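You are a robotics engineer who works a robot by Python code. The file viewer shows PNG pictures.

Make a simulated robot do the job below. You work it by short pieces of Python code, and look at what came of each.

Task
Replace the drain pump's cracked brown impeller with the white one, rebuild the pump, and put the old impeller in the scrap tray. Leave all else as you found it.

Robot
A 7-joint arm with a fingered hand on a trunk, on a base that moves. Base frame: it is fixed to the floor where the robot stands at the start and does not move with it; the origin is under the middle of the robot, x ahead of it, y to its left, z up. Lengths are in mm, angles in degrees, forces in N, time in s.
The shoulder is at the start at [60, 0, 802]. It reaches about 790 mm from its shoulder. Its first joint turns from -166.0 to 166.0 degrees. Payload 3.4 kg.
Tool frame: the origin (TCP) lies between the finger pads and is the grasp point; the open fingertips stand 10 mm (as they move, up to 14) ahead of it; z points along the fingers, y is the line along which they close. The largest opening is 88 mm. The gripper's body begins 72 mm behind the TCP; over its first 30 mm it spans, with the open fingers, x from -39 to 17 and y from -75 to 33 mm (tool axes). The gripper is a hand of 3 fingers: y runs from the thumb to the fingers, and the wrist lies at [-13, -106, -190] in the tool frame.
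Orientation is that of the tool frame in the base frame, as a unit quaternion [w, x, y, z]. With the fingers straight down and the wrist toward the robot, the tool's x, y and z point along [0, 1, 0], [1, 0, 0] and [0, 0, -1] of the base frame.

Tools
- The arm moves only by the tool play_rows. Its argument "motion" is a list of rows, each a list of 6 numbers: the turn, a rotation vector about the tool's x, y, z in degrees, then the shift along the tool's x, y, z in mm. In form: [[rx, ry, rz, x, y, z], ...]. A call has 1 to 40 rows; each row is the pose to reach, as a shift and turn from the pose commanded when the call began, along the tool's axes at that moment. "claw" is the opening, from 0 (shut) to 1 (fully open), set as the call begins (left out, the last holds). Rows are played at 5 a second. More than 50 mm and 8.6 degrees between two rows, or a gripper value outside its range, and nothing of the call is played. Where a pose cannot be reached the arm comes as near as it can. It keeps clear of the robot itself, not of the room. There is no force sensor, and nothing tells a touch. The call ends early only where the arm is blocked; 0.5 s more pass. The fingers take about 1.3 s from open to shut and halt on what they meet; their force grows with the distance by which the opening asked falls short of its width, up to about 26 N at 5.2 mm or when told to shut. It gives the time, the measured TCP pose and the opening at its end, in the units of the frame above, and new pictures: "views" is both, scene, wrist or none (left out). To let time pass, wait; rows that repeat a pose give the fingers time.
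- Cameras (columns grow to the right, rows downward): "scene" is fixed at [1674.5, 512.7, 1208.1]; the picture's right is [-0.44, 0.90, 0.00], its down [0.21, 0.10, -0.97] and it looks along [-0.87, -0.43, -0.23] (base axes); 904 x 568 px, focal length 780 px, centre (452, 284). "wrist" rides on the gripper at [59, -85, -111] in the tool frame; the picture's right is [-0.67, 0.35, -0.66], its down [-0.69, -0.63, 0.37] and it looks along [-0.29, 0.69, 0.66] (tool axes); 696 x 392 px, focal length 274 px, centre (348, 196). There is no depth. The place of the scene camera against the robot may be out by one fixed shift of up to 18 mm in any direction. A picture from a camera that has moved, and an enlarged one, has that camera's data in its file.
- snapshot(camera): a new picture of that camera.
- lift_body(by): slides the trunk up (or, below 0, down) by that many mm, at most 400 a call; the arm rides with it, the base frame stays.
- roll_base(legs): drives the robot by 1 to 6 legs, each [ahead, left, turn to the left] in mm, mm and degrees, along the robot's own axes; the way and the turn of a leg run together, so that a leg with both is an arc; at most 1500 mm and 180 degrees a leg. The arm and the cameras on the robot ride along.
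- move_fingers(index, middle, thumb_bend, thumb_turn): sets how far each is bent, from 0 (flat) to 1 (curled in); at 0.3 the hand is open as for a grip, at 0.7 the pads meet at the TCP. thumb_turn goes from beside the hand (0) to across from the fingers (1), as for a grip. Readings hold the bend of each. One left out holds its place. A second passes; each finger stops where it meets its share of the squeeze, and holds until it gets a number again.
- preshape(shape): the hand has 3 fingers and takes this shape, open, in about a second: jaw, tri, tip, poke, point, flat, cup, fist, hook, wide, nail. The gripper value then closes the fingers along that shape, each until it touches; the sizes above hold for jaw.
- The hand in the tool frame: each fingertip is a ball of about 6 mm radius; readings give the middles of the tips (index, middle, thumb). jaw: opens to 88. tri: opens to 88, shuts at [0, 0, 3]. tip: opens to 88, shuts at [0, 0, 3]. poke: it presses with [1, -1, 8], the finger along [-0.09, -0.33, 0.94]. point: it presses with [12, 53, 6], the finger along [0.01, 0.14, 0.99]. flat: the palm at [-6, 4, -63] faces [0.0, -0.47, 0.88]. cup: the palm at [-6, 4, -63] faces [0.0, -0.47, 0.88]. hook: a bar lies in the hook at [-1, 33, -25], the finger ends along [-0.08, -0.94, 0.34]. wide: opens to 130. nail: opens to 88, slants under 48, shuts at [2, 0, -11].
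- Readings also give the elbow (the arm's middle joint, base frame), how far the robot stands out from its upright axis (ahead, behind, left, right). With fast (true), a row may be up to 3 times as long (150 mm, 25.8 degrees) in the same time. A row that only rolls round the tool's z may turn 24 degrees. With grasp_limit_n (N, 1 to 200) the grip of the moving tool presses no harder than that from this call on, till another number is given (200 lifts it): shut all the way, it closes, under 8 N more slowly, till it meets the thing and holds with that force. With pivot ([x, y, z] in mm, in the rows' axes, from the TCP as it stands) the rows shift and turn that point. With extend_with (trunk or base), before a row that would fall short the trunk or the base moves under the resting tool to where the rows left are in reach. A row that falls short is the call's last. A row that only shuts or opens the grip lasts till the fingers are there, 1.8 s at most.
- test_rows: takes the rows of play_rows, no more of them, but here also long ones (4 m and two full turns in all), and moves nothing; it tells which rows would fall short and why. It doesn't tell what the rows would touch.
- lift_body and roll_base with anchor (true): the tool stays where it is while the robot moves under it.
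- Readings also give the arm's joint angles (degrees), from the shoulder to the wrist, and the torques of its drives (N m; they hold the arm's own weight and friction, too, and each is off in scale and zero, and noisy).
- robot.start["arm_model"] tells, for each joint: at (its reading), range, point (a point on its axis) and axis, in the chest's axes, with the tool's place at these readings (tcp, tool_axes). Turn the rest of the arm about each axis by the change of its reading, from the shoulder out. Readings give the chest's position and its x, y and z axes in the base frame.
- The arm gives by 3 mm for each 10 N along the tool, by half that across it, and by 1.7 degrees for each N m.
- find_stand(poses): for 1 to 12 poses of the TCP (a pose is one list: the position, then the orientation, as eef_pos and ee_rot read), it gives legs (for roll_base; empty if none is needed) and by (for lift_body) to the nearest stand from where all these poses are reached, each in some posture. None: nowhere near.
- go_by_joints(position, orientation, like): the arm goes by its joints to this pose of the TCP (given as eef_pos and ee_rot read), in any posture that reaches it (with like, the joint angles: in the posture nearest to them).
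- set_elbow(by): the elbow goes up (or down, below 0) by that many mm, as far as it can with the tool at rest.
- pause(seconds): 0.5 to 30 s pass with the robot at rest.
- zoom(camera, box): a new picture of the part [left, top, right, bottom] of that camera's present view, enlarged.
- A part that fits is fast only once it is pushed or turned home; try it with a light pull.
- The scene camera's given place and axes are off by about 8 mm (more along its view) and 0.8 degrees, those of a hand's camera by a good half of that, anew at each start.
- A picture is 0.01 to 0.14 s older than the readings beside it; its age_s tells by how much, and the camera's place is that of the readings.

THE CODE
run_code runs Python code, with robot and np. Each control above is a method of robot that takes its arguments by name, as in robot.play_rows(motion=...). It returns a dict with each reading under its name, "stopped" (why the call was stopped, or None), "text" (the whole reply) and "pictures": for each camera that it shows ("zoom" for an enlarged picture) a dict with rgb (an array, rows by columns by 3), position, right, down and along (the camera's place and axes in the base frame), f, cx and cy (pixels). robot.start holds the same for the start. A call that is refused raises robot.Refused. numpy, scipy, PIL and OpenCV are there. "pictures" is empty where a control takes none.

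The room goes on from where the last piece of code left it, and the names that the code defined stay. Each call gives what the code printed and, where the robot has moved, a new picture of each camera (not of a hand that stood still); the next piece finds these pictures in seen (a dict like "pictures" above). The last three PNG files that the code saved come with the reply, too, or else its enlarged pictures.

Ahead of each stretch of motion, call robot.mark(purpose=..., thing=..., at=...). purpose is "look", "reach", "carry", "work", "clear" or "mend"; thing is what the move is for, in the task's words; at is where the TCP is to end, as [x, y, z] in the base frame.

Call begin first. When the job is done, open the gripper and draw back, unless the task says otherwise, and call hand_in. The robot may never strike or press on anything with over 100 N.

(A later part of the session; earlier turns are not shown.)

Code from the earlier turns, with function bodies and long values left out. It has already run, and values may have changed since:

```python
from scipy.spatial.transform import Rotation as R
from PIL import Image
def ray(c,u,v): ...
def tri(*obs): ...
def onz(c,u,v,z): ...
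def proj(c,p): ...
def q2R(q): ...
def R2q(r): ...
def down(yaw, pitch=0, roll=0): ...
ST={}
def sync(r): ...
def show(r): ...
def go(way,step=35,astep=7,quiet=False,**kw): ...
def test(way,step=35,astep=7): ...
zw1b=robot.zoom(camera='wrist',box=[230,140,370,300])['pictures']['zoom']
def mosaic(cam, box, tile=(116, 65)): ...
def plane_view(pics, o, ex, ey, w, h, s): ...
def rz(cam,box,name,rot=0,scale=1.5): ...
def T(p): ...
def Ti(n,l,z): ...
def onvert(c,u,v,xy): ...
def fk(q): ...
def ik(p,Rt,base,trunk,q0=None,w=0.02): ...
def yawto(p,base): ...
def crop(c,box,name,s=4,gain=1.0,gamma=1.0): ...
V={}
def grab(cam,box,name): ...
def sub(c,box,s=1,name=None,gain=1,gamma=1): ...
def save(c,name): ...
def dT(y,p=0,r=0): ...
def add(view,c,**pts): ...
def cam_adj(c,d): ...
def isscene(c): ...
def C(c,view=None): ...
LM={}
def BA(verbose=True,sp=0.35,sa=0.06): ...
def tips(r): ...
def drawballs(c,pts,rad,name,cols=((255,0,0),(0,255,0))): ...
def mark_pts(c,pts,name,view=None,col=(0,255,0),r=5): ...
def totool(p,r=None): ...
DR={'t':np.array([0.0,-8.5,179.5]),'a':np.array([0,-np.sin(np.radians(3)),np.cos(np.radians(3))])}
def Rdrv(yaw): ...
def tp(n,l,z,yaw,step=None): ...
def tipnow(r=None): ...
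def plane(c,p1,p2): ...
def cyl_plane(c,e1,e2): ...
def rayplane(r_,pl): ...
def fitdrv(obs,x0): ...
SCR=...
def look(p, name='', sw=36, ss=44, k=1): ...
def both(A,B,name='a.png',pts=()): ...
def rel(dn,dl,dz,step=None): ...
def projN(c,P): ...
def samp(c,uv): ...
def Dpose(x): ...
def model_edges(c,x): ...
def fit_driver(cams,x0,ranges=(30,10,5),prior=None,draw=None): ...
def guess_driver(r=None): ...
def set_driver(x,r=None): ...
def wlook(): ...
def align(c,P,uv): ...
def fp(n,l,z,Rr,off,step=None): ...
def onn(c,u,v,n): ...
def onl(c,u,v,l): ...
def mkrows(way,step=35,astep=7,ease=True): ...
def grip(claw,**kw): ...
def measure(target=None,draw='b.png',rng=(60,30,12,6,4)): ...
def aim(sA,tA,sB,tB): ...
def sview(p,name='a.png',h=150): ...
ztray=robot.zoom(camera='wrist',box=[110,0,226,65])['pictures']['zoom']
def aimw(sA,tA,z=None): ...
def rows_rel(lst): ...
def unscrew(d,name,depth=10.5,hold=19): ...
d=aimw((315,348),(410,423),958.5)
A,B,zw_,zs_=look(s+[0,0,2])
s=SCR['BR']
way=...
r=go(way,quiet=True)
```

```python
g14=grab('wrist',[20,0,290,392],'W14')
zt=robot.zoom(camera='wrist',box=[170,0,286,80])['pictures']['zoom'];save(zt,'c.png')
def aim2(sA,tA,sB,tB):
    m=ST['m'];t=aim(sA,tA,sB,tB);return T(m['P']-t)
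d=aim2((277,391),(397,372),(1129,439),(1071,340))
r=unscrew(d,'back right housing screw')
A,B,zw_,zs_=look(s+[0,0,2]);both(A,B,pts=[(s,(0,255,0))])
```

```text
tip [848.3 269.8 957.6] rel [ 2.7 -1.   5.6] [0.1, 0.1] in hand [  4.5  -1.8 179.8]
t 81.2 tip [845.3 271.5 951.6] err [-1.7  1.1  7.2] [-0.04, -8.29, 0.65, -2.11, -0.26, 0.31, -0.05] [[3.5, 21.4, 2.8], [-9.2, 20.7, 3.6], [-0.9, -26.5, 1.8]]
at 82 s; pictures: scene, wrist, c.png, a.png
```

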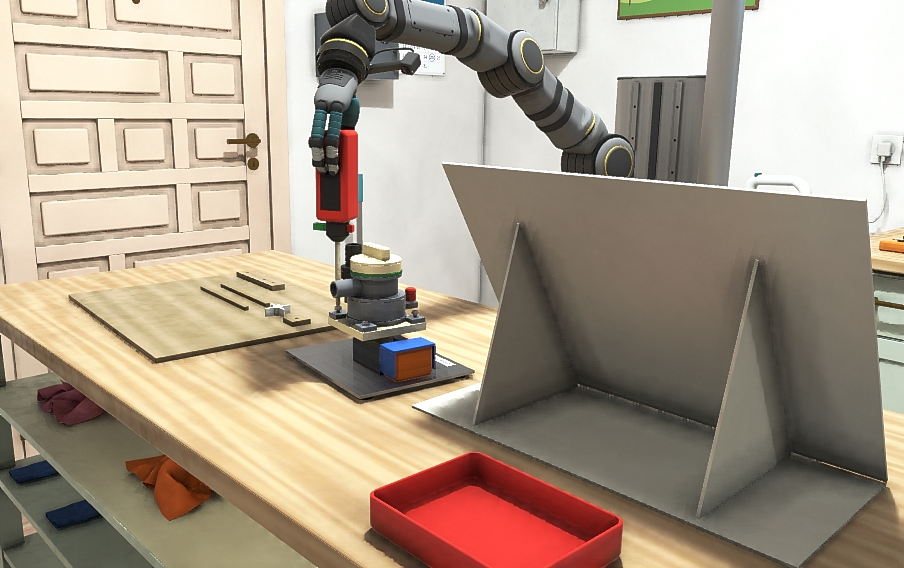

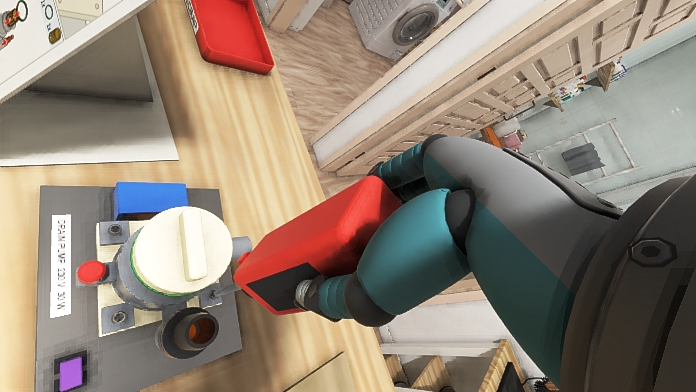

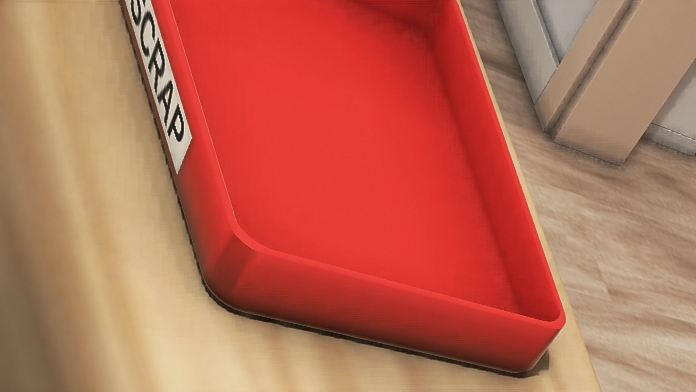

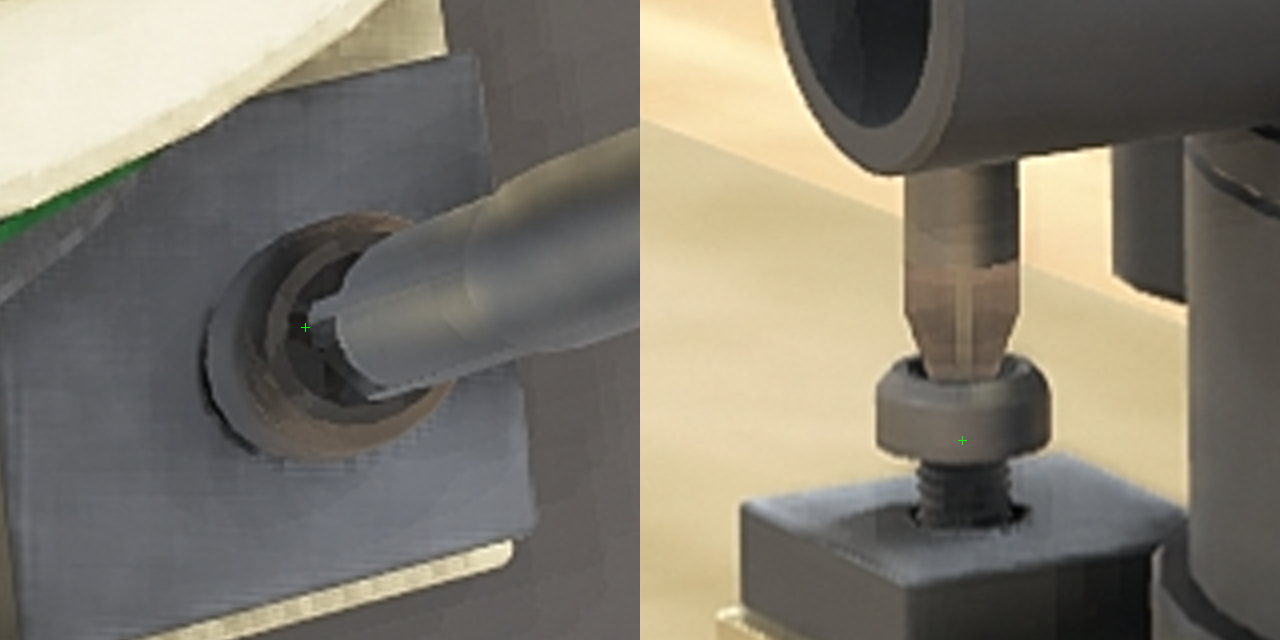

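```python
s=SCR['BL']
way=[rel(0,0,10,5),rel(0,0,20,8),tp(849,269,990,24,20),tp(855,283,1007,14,20),tp(860,305,1009,10,20),tp(860,328,1004,10,20),tp(857,341,985,10,20),tp(s[0]+1,s[1]+1,966,10,18),tp(s[0]+1,s[1]+1,959,10,8)]
test(way)
```

```text
13 would fall short: row 9 (row 9: the arm is stretched; short by 20.0 mm and 0.0 degrees; another posture of the arm reaches the last pose; with extend_with the robot looks for a place from which the rows are in reach)
fingertips at the last pose, as now bent (base frame): [[943.0, 27.0, 1136.0], [941.0, 14.0, 1136.0], [895.0, 31.0, 1137.0]]
at 86 s; pictures: scene, wrist
```

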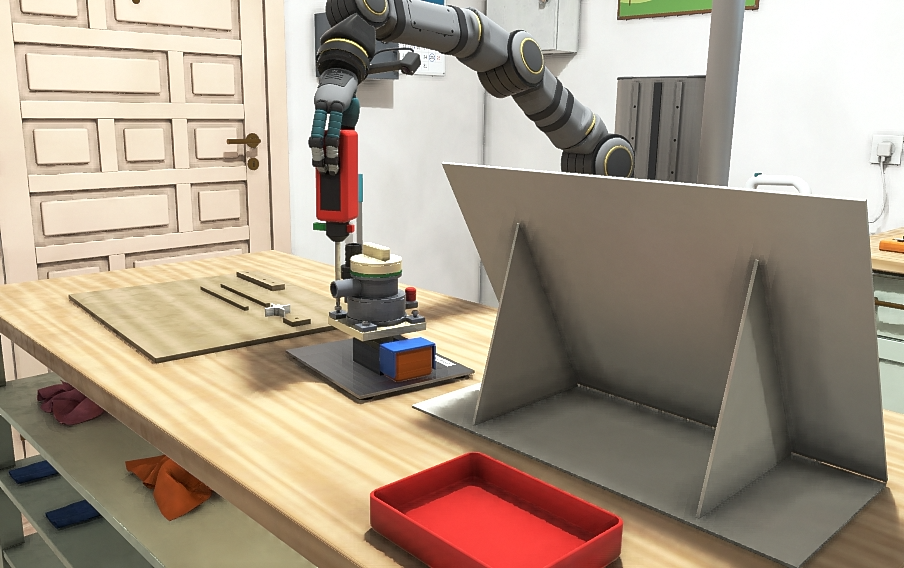

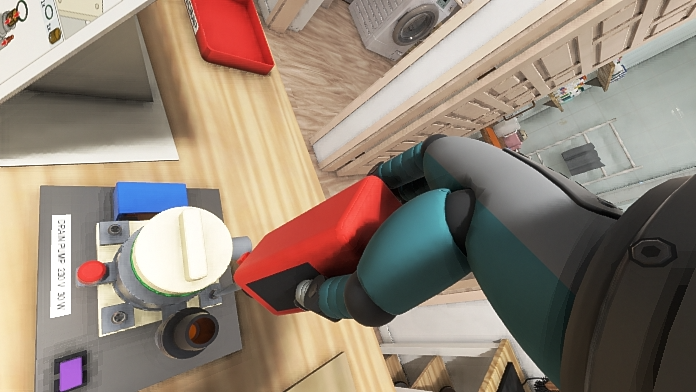

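```python
def tpl(n,l,z,yaw,pitch,step=None):
    Rr=R.from_rotvec(-np.radians(pitch)*dT(yaw).apply([1,0,0]))*Rdrv(yaw);w=(Ti(n,l,z)-Rr.apply(DR['t']),Rr)
    return w+(step,) if step else w
print(T(tpl(0,0,0,0,8)[0]))
way=[rel(0,0,10,5),rel(0,0,20,8),tpl(850,269,990,25,3,20),tpl(856,283,1007,16,7,20),tpl(861,305,1009,10,8,20),tpl(861,328,1004,10,7,20),tpl(858,341,985,10,4,20),tpl(s[0]+1,s[1]+1,966,10,1.5,18),tpl(s[0]+1,s[1]+1,959,10,1,8)]
test(way)
b=ST['last']['robot x, y, heading']
for w in way: print(ik(w[0],w[1],b,1110)[0])
```

```text
[-23.4  -1.1 178.3]
13 every row is in reach
fingertips at the last pose, as now bent (base frame): [[940.0, 28.0, 1137.0], [938.0, 15.0, 1137.0], [892.0, 31.0, 1136.0]]
[ -2.6  45.8  -8.8  40.1  29.6  65.2 -43.2]
[ -2.4  46.9  -9.1  36.4  29.5  67.6 -42. ]
[ -5.3  38.1 -12.1  47.8  27.8  59.7 -34.2]
[-12.1  30.  -16.1  59.5  23.3  49.7 -23.9]
[-19.6  29.5 -20.8  61.   17.5  46.5 -12.1]
[-22.4  32.4 -22.3  57.3  16.7  48.4  -8.7]
[-22.8  38.  -22.9  50.9  17.1  52.3  -6.6]
[-21.5  42.4 -22.7  46.3  17.9  55.   -6.3]
[-21.3  43.3 -22.6  45.9  18.   55.   -6.3]
at 89 s; pictures: scene, wrist
```

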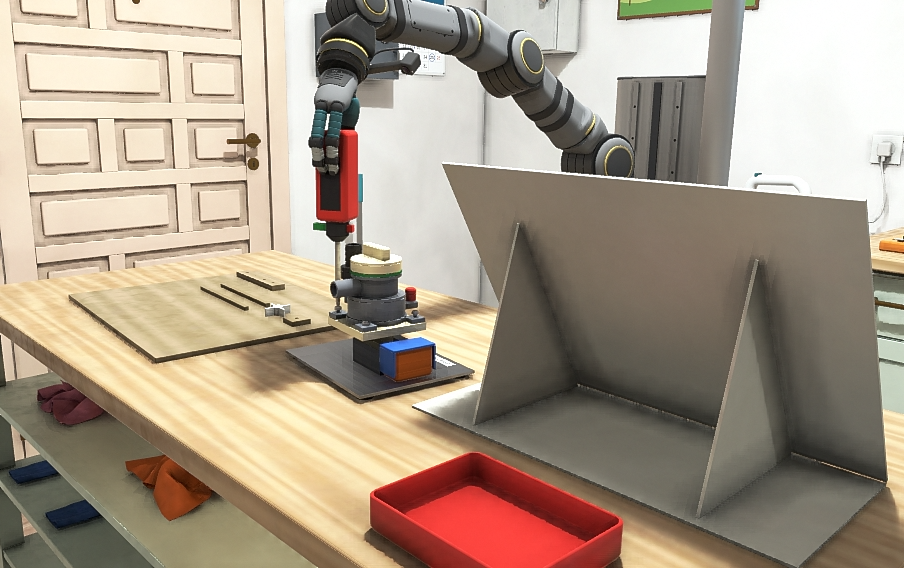

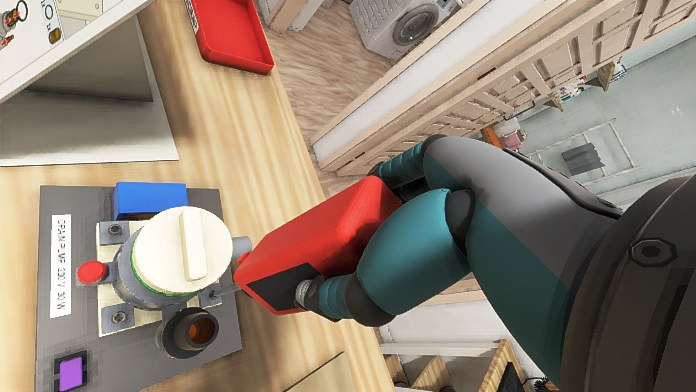

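```python
ctr=(SCR['FL']+SCR['FR']+SCR['BL']+SCR['BR'])/4
e1=(SCR['BL']+SCR['BR']-SCR['FL']-SCR['FR']);e1/=np.linalg.norm(e1);e2=np.array([-e1[1],e1[0],0])
o,d_=ray(C(V['S']),862,357);o=T(o);d_=T(d_);pe=o+d_*((ctr-o)@e2)/(d_@e2);print('nozzle end',pe,ctr)
assert pe[2]+11<1002
robot.mark(purpose='reach',thing='back left housing screw',at=[float(x) for x in way[-1][0]])
r=go(way,quiet=True);print(tipnow(),r['fingertips'],r['joint torques'],r['joint angles'])
x=measure(s)
```

```text
nozzle end [873.7 302.2 987.5] [815.4 309.9 952. ]
[856.3 343.  960.8] [[7.1, 21.0, 2.7], [-9.2, 20.7, 3.6], [-1.7, -27.5, 2.6]] [-0.29, -14.59, 0.98, -7.5, 0.01, -0.79, 0.05] [-6.3, 41.3, 10.0, 47.2, -10.3, 53.3, 4.1]
driver fit: tip [855.2 340.1 960.4] lean [-1.  -0.1] yaw 10.4 n 105 inl 91
in hand [  1.9  -3.4 180.2] [ 1.2 -0.8 57.3] 0.3
at 92 s; pictures: scene, wrist, a.png
```

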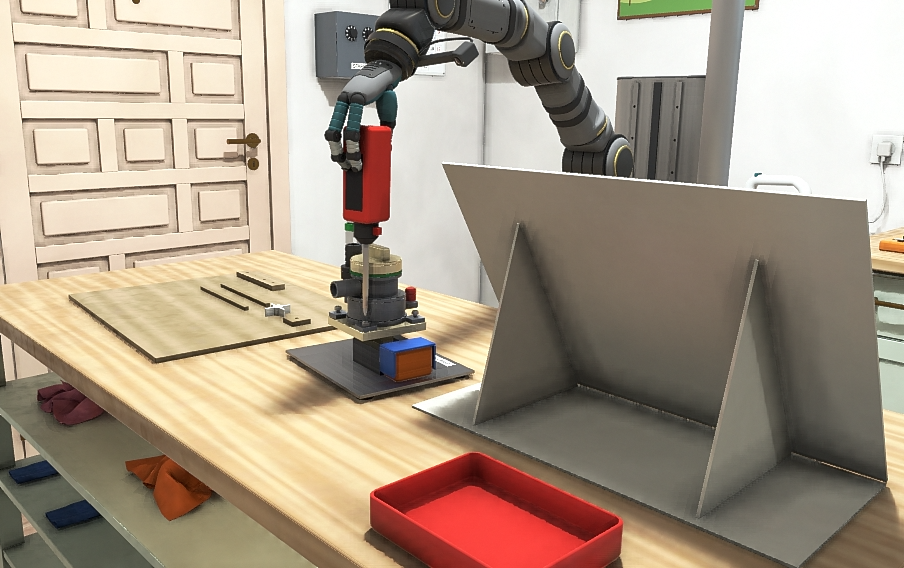

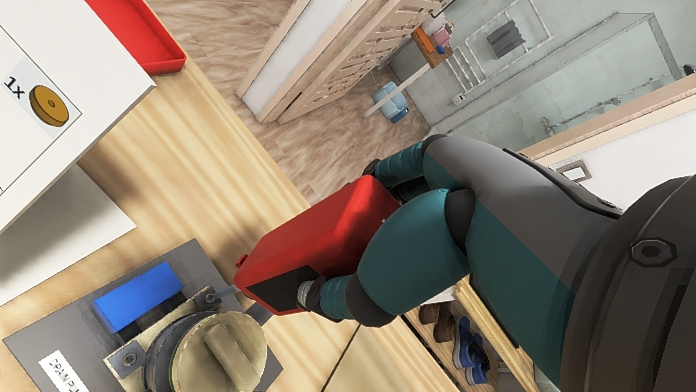

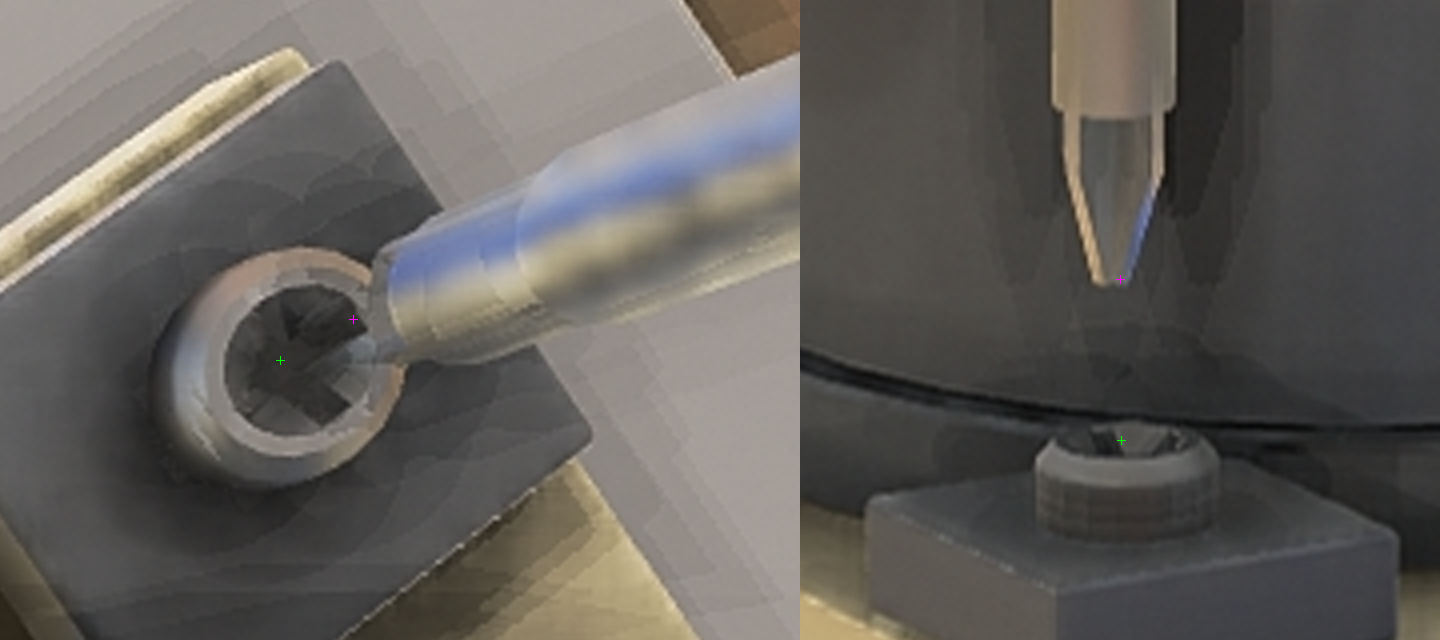

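```python
g15=grab('wrist',[0,200,290,392],'W15')
d=aim2((302,360),(382,328),(1127,441),(1112,285))
r=unscrew(d,'back left housing screw')
A,B,zw_,zs_=look(s+[0,0,2]);both(A,B,pts=[(s,(0,255,0))])
```

```text
tip [855.5 339.4 960. ] rel [ 0.5 -0.3  8. ] [0.2, 0.2] in hand [  1.2  -3.3 180.6]
t 97.4 tip [853.8 339.7 951.4] err [-1.  -0.5  7. ] [-0.02, -5.82, 0.34, -0.91, -0.07, 0.66, 0.0] [[7.1, 21.0, 2.7], [-9.2, 20.7, 3.6], [1.2, -27.0, 1.5]]
at 99 s; pictures: scene, wrist, a.png
```

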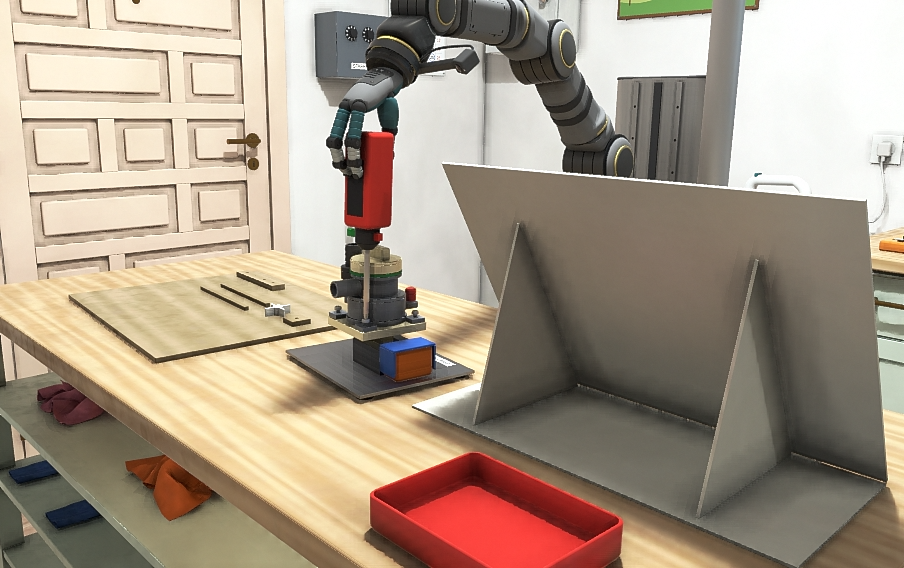

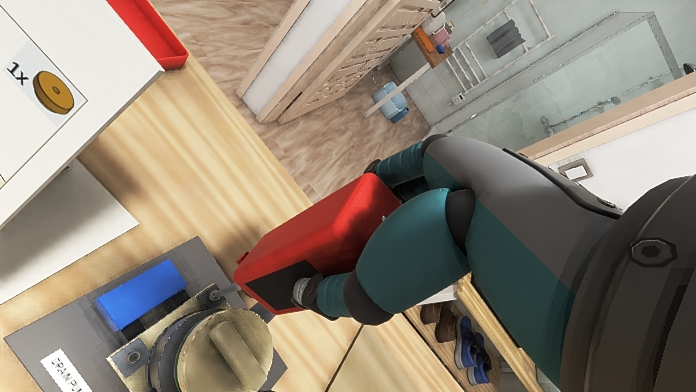

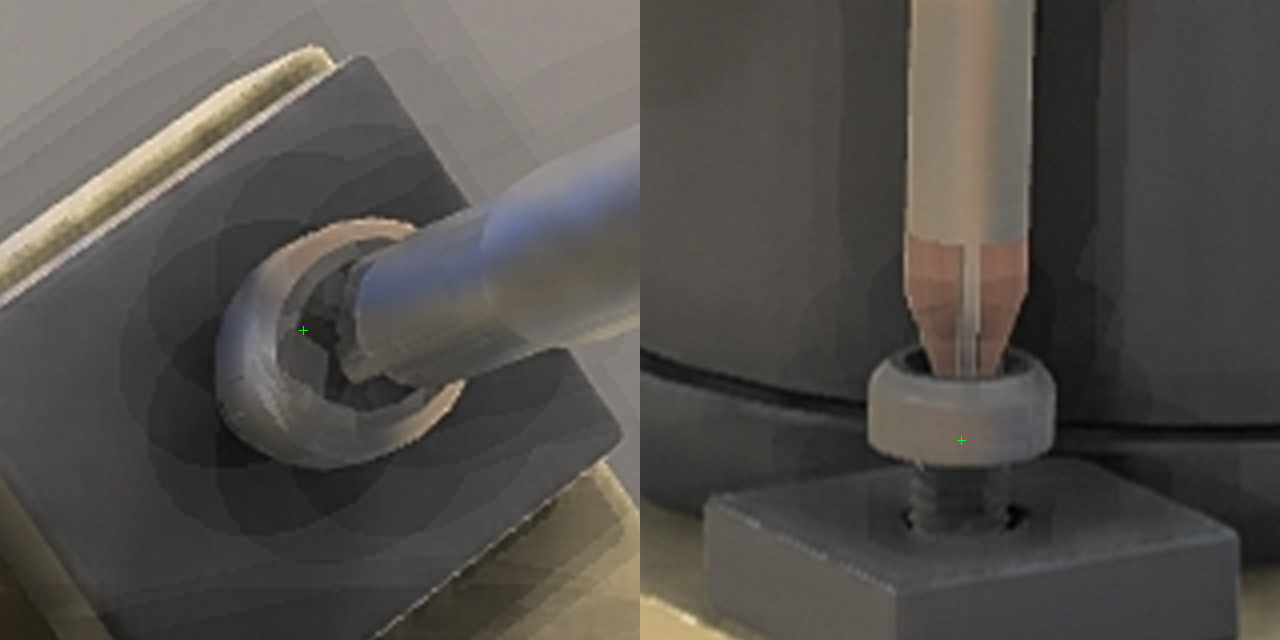

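```python
HR=np.array([606.4,557.4,949.8])
way=[rel(0,0,10,5),rel(0,0,20,8),tpl(850,352,985,12,3,22),tpl(812,370,1002,18,2),tp(755,390,1010,30),tp(690,455,1015,54),tp(630,530,1000,78),tp(HR[0]+3,HR[1]-4,978,87,25),tp(HR[0],HR[1],958,88,12)]
robot.mark(purpose='carry',thing='red screwdriver to its block',at=[float(x) for x in way[-1][0]])
r=go(way,quiet=True);print(tipnow(),r['fingertips'])
def measw(target):
    gw=grab('wrist',[180,250,296,325],'Wd');cw=C(gw);P=Ti(*target)
    u,v=proj(cw,P);A=sub(cw,[int(u)-70,int(v)-90,int(u)+130,int(v)+70],4);both(A,A,'a.png',pts=[(T(P),(0,255,0)),(tipnow(),(255,0,255))])
    Image.open('a.png').crop((0,0,800,640)).save('a.png')
    ST['m']=dict(x=guess_driver(),A=A,cw=cw,P=P)
measw(HR)
```

```text
[604.8 557.8 959. ] [[5.4, 21.0, 2.6], [-10.6, 20.7, 2.6], [-0.2, -27.0, 2.6]]
at 103 s; pictures: scene, wrist, a.png
```

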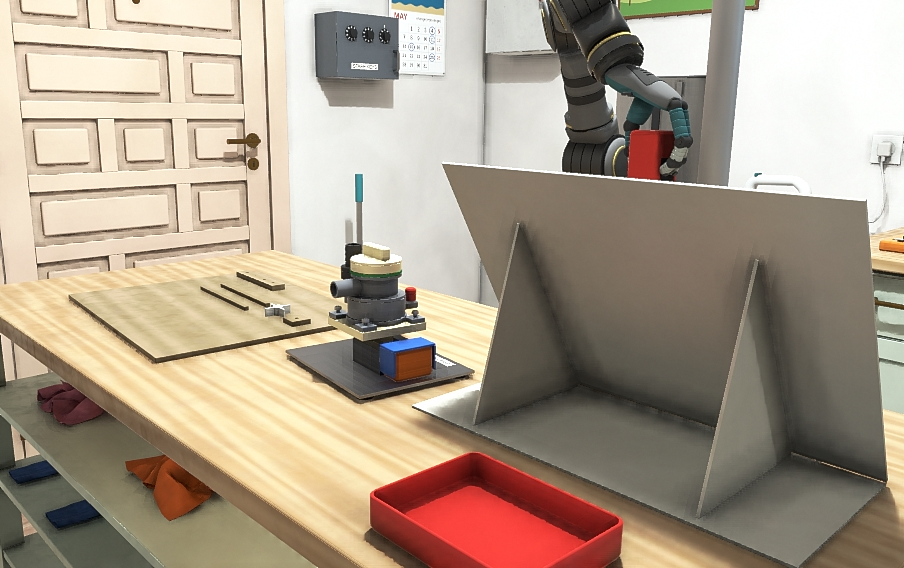

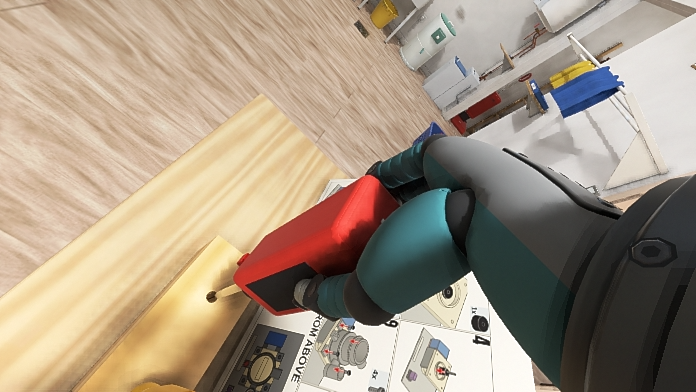

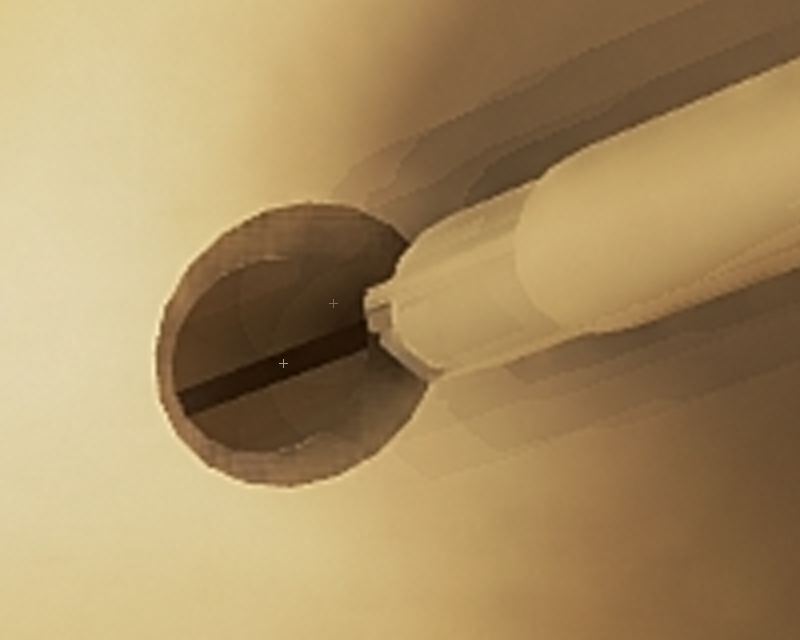

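```python
d=aimw((298,344),(378,332))
way=[rel(d[0],d[1],-4,4),rel(d[0],d[1],-18,9),rel(d[0],d[1],-60,18),rel(d[0],d[1],d[2]-64.3,8)]
robot.mark(purpose='carry',thing='red screwdriver into its block',at=[float(x) for x in way[-1][0]])
r=go(way,quiet=True);print(tipnow(),r['fingertips'],r['joint torques'])
robot.mark(purpose='clear',thing='red screwdriver',at=[float(x) for x in ST['p']])
r=grip(0.75)
Sc=C(V['S']);cxy=Ti(*ctr)
for n_,uv in [('handle top',(1120,90)),('cap top',(1272,175)),('cap bot',(1274,238)),('green bot',(1274,255)),('flange bot',(1271,272)),('neck bot',(1249,372)),('body top',(1293,385)),('skirt top',(1301,512)),('skirt bot',(1301,540))]:
    p,rr=onvert(Sc,*uv,cxy);print(n_,round(p[2],1),round(rr,1))
add('S',V['S'],rA0=(465,440),rA1=(190,321),rB0=(338,461),rB1=(70,339))
add('W1',zw1b,rA0=(364,168,2),rA1=(437,305,2),rB0=(387,157,2),rB1=(457,290,2))
BA(False)
for k in ('rA0','rA1','rB0','rB1','imp','bh','cFL','hose','redcap','matFL'): print(k,T(LM[k]))
sub(V['W14'],[0,900,1500,2352],1,'a.png');
```

```text
tip [606.9 556.9 959. ] to go [-0.5  0.5 -9.2] in hand [ -0.9  -4.  180.7]
[607.7 556.1 884.8] [[5.4, 21.0, 2.6], [-10.6, 20.7, 2.6], [-0.2, -27.0, 2.6]] [-0.24, -9.88, 2.58, -6.45, 0.45, -0.35, 0.04]
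grip 68.0 [0.4, 0.4, 0.39, 0.99] [[5.4, 38.9, 3.7], [-9.3, 39.3, 3.0], [-0.1, -40.5, 3.7]] None
handle top 1036.2 0.6
cap top 1018.7 31.6
cap bot 1005.5 32.1
green bot 1002.0 32.1
flange bot 998.4 31.5
neck bot 977.1 27.0
body top 974.5 36.1
skirt top 947.3 37.9
skirt bot 941.2 37.9
rA0 [780.3 -14.2 893. ]
rA1 [ 769.8 -186.   893.3]
rB0 [816.4 -16.1 892.9]
rB1 [ 805.7 -188.8  892.6]
imp [793.1  37.8 900.9]
bh [797.6  97.6 895.7]
cFL [776.8 360.1 941.3]
hose [ 807.1  252.2 1028. ]
redcap [765.6 317.2 975.3]
matFL [681.7 145.3 885.9]
at 106 s; pictures: scene, wrist, a.png
```

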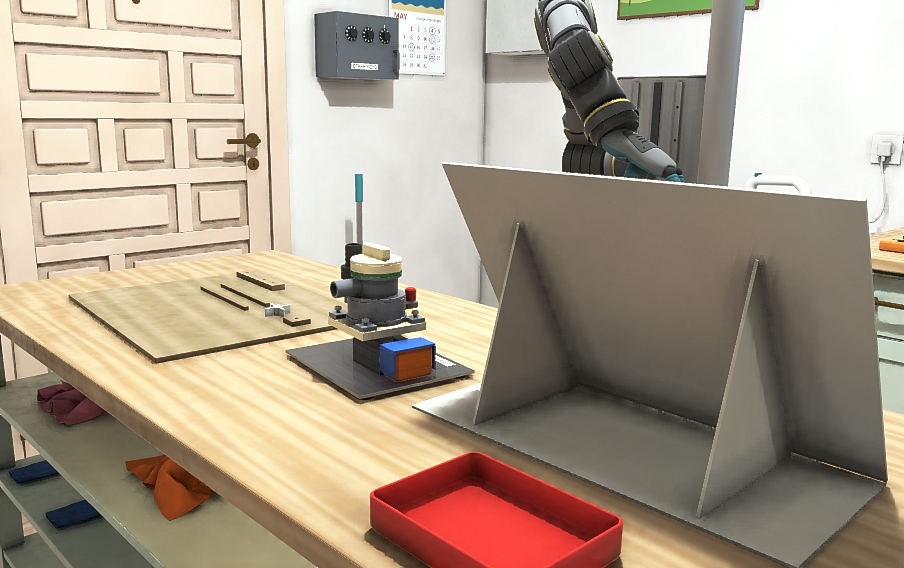

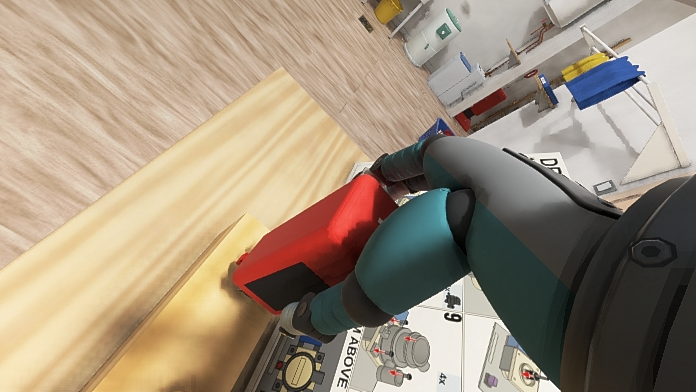

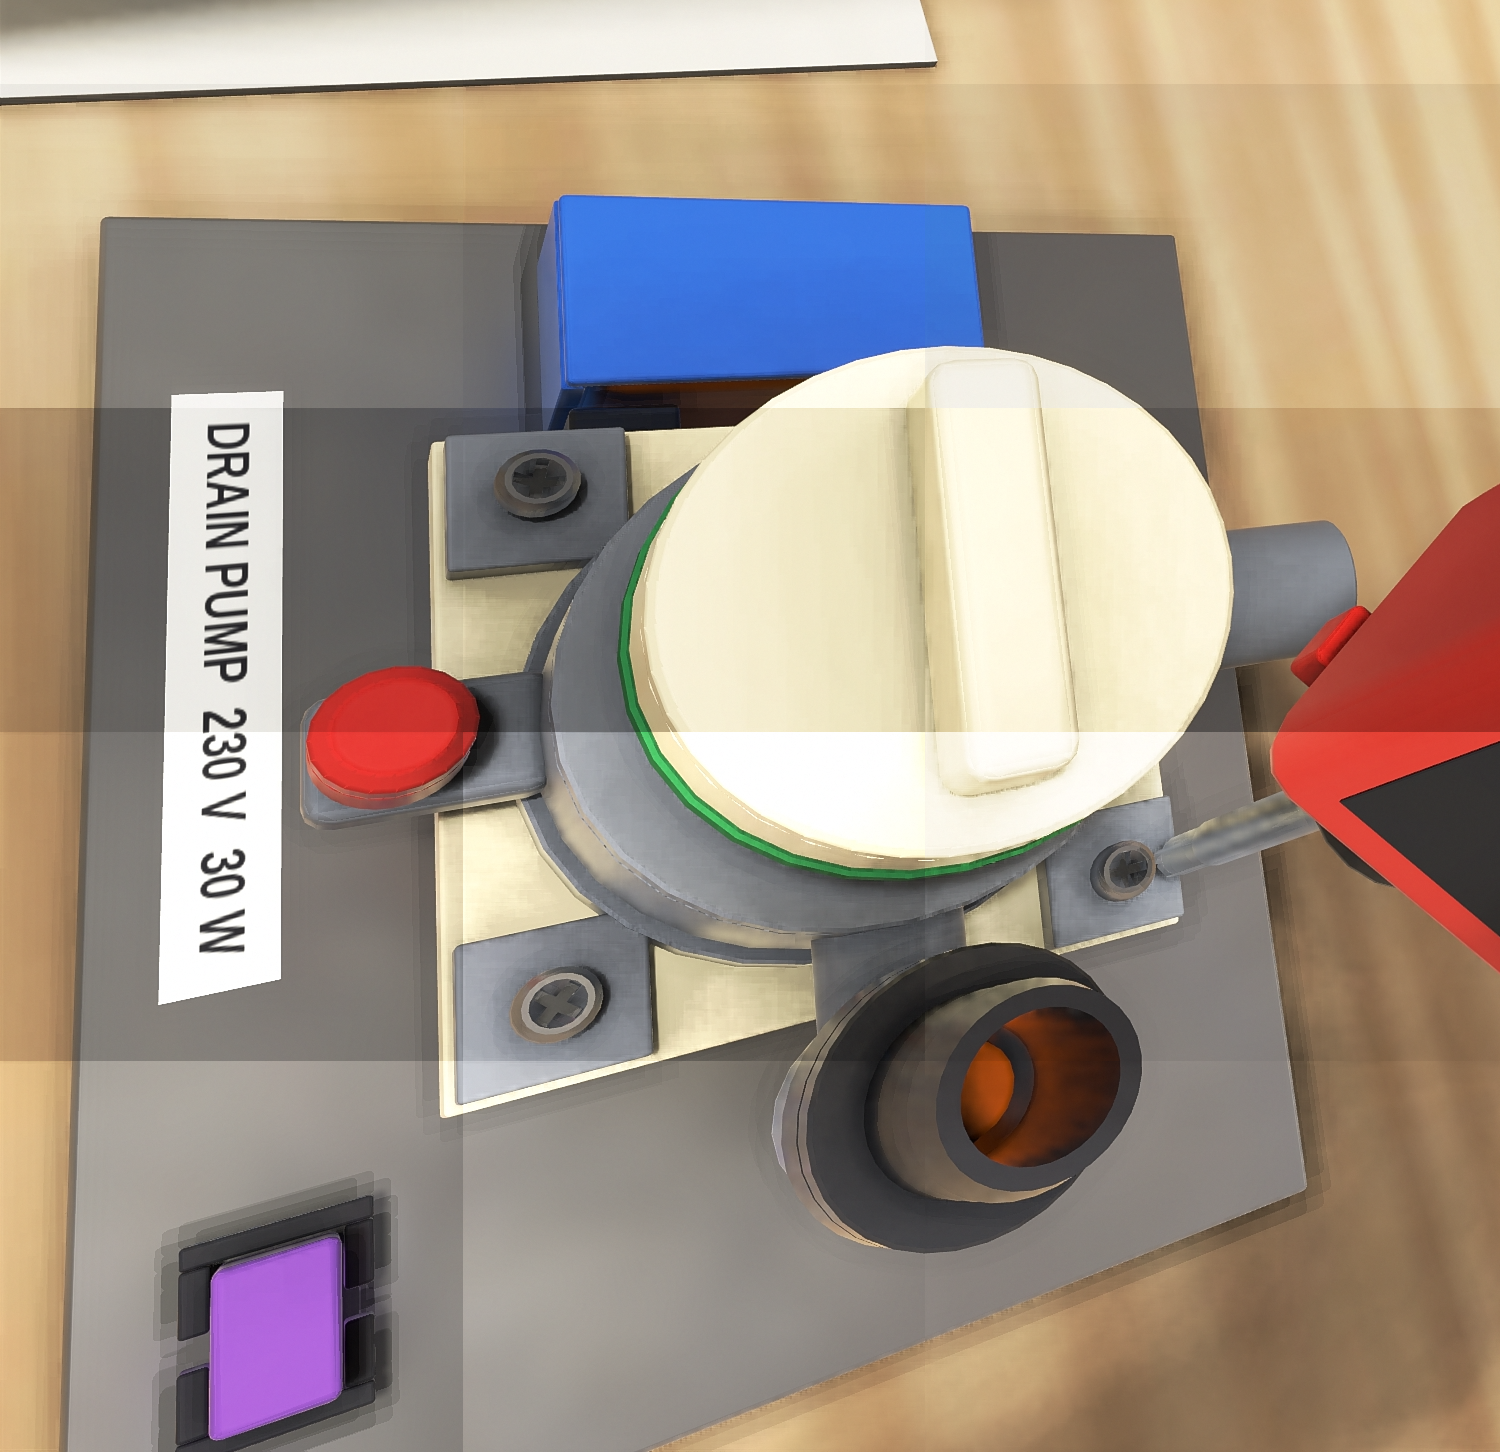

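```python
sync(ST['last']);p0=T(ST['p'])
RH=dT(44,4)
def hp(n,l,z,Rr,step=None,off=np.array([-1,-1.5,0])):
    w=(Ti(n,l,z)-Rr.apply(off),Rr);return w+(step,) if step else w
way=[(Ti(p0[0],p0[1],1122),ST['R'],28),(Ti(625,535,1140),dT(82,1)),(Ti(700,440,1130),dT(64,2)),(Ti(785,345,1090),dT(48,4)),hp(ctr[0]-1,ctr[1]+1,1050,RH,28),hp(ctr[0],ctr[1],1015,RH,20),hp(ctr[0],ctr[1],991.5,RH,12)]
test(way)
robot.mark(purpose='reach',thing='pump housing',at=[float(x) for x in way[-1][0]])
r=go(way,claw=1.0);print([T(p) for p in tips(r)])
s16=grab('scene',[300,170,450,345],'S16');save(s16,'a.png')
g16=grab('wrist',[150,140,400,392],'W16');sub(g16,[0,0,1500,1512],0.7,'b.png');
```

```text
18 every row is in reach
fingertips at the last pose, as now bent (base frame): [[909.0, 36.0, 991.0], [915.0, 22.0, 992.0], [839.0, -1.0, 986.0]]
{'stopped': None, 'clock': 110.7, 'eef_pos': [875.2, 15.5, 992.1], 'ee_rot': [0.02, 0.542, 0.84, 0.029], 'width': 82.5, 'bend': [0.33, 0.3, 0.34, 0.98], 'joint angles': [15.5, 44.2, 24.9, 74.5, 19.6, 35.6, -59.4], 'joint torques': [-0.6, -11.98, 2.31, -5.39, 0.21, -0.37, 0.09], 'robot x, y, heading': [251.4, 139.5, -20.4], 'trunk travel left (down, up)': [-583.0, 7.0], 'elbow': [481.3, 12.1, 1275.1]}
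err [2.  1.7 0.5] [-0.1 -0.1  0.3]
[array([847.1, 349.7, 992.9]), array([859.1, 342.6, 992.5]), array([781.8, 278.5, 987.7])]
at 111 s; pictures: scene, wrist, a.png, b.png
```

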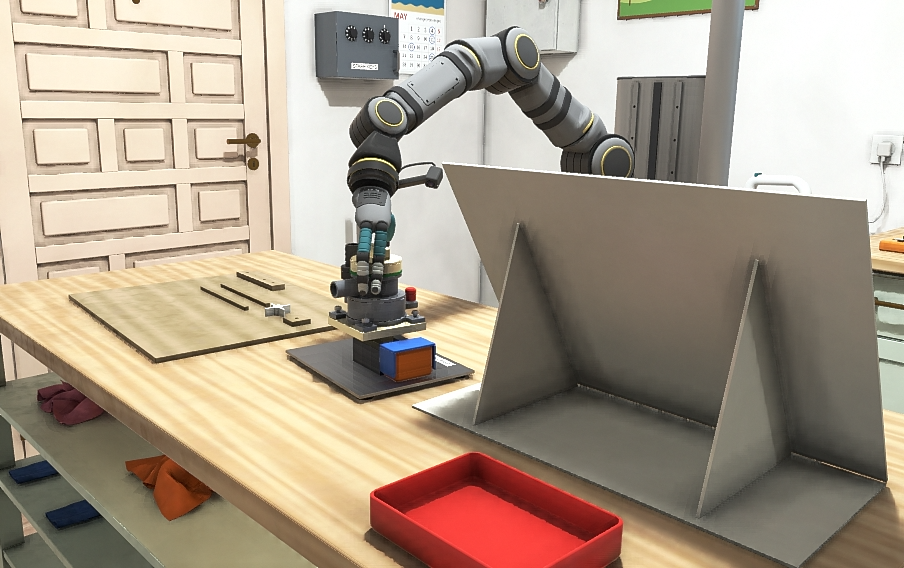

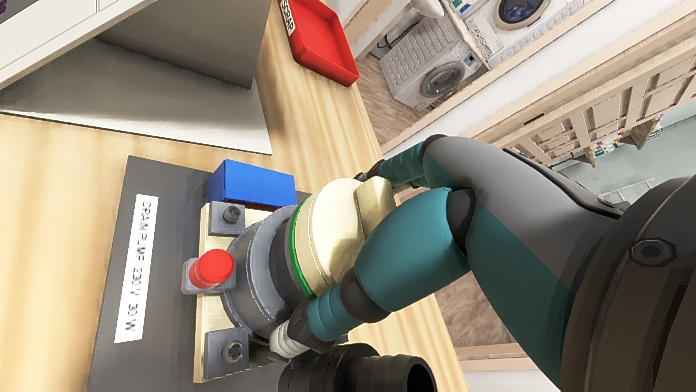

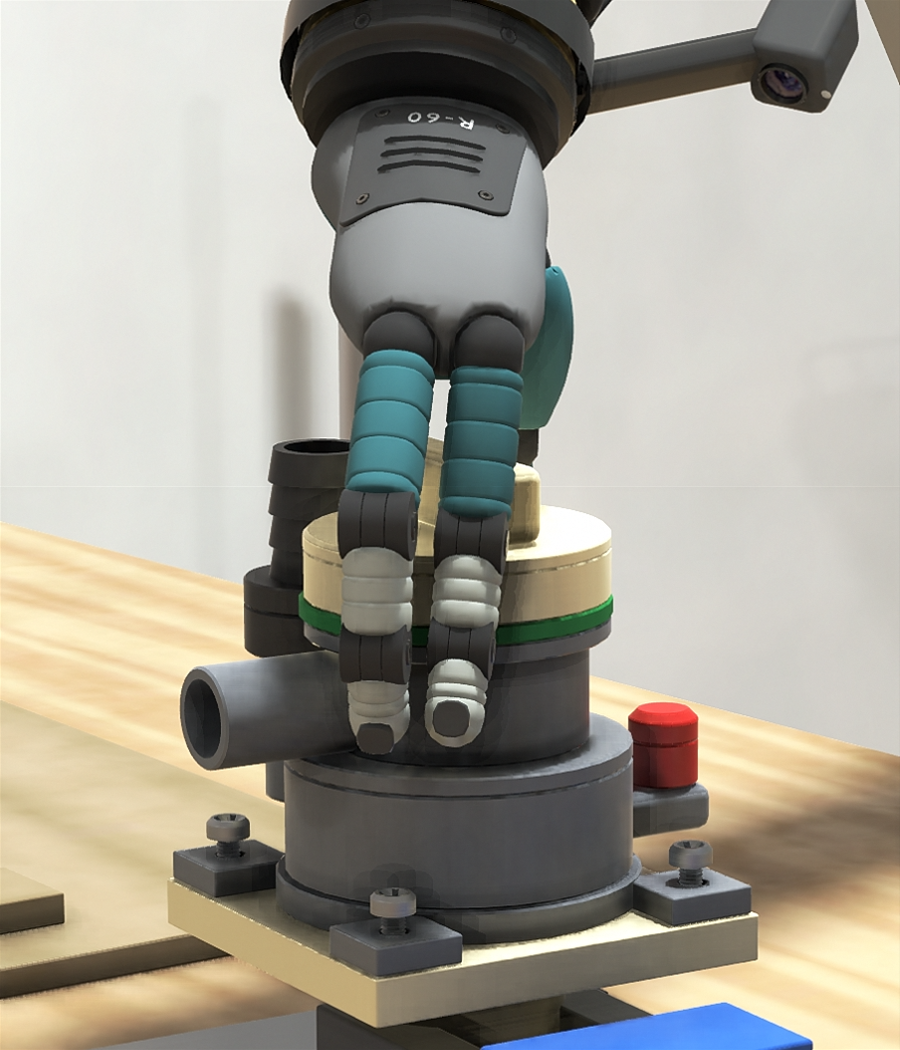

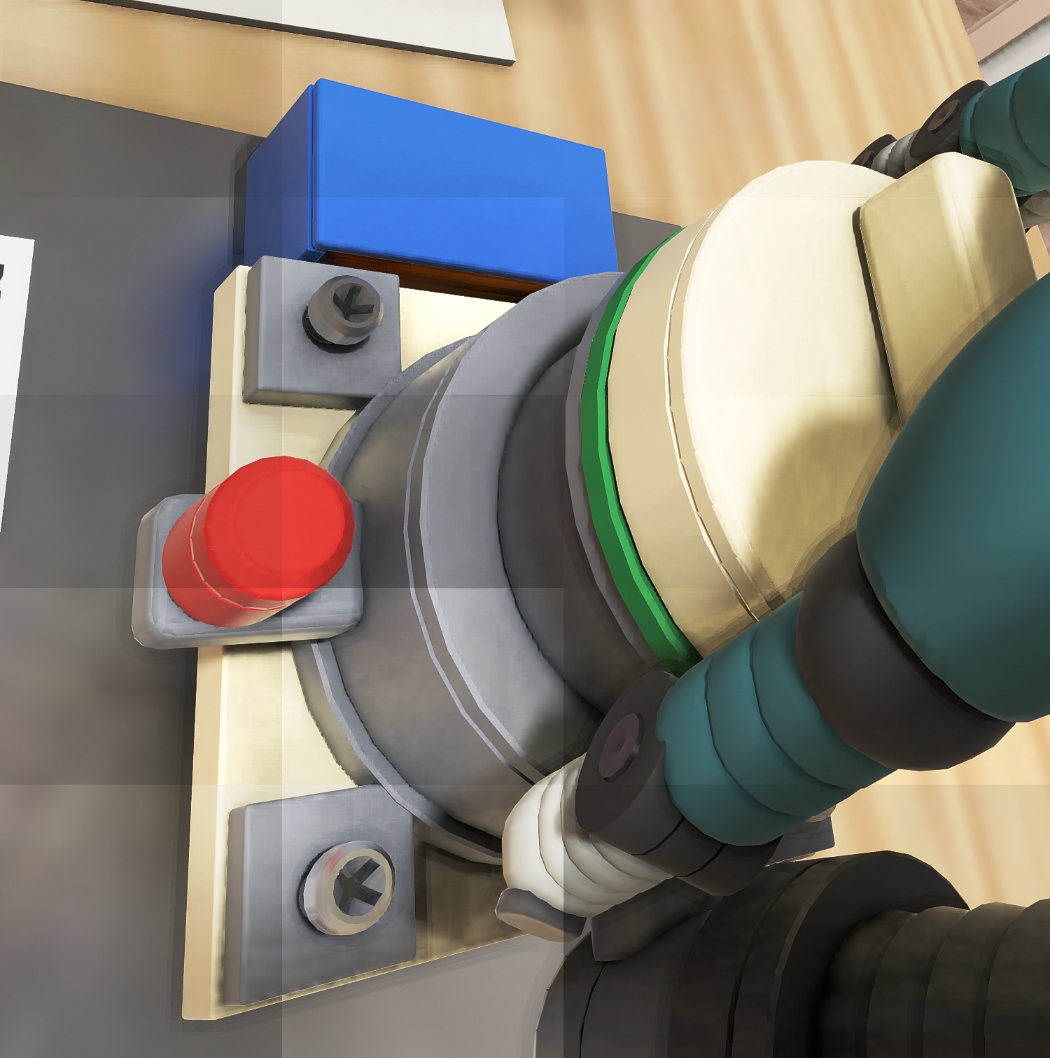

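```python
sync(ST['last']);w=hp(ctr[0],ctr[1],991.5,RH);d=T(w[0]-ST['p']);print(d)
rows=[[0,0,0]+[float(a) for a in ST['R'].inv().apply(Ti(*d))]]*7
r=robot.play_rows(motion=rows,claw=0.0);ST['p']=w[0];ST['last']=r;show(r);print(r['fingertips'],[T(p) for p in tips(r)])
s17=grab('scene',[300,200,450,345],'S17');save(s17,'a.png')
g17=grab('wrist',[150,140,400,392],'W17');sub(g17,[0,0,1500,1512],0.7,'b.png');
```

```text
[-1.3 -2.3 -0.5]
{'stopped': None, 'clock': 112.7, 'eef_pos': [873.1, 12.5, 992.1], 'ee_rot': [0.02, 0.542, 0.84, 0.029], 'width': 61.7, 'bend': [0.34, 0.52, 0.41, 0.99], 'joint angles': [16.0, 43.9, 25.1, 75.1, 19.8, 35.5, -59.8], 'joint torques': [0.02, -12.41, 2.33, -5.42, 0.23, -0.32, 0.02], 'robot x, y, heading': [251.4, 139.5, -20.4], 'trunk travel left (down, up)': [-583.0, 7.0], 'elbow': [476.7, 8.7, 1273.6]}
[[5.4, 44.0, 3.8], [-10.7, 25.0, 3.3], [-0.5, -38.7, 1.8]] [array([844. , 345.1, 991.4]), array([841.7, 320.3, 990.6]), array([789. , 283.1, 987.6])]
at 113 s; pictures: scene, wrist, a.png, b.png
```

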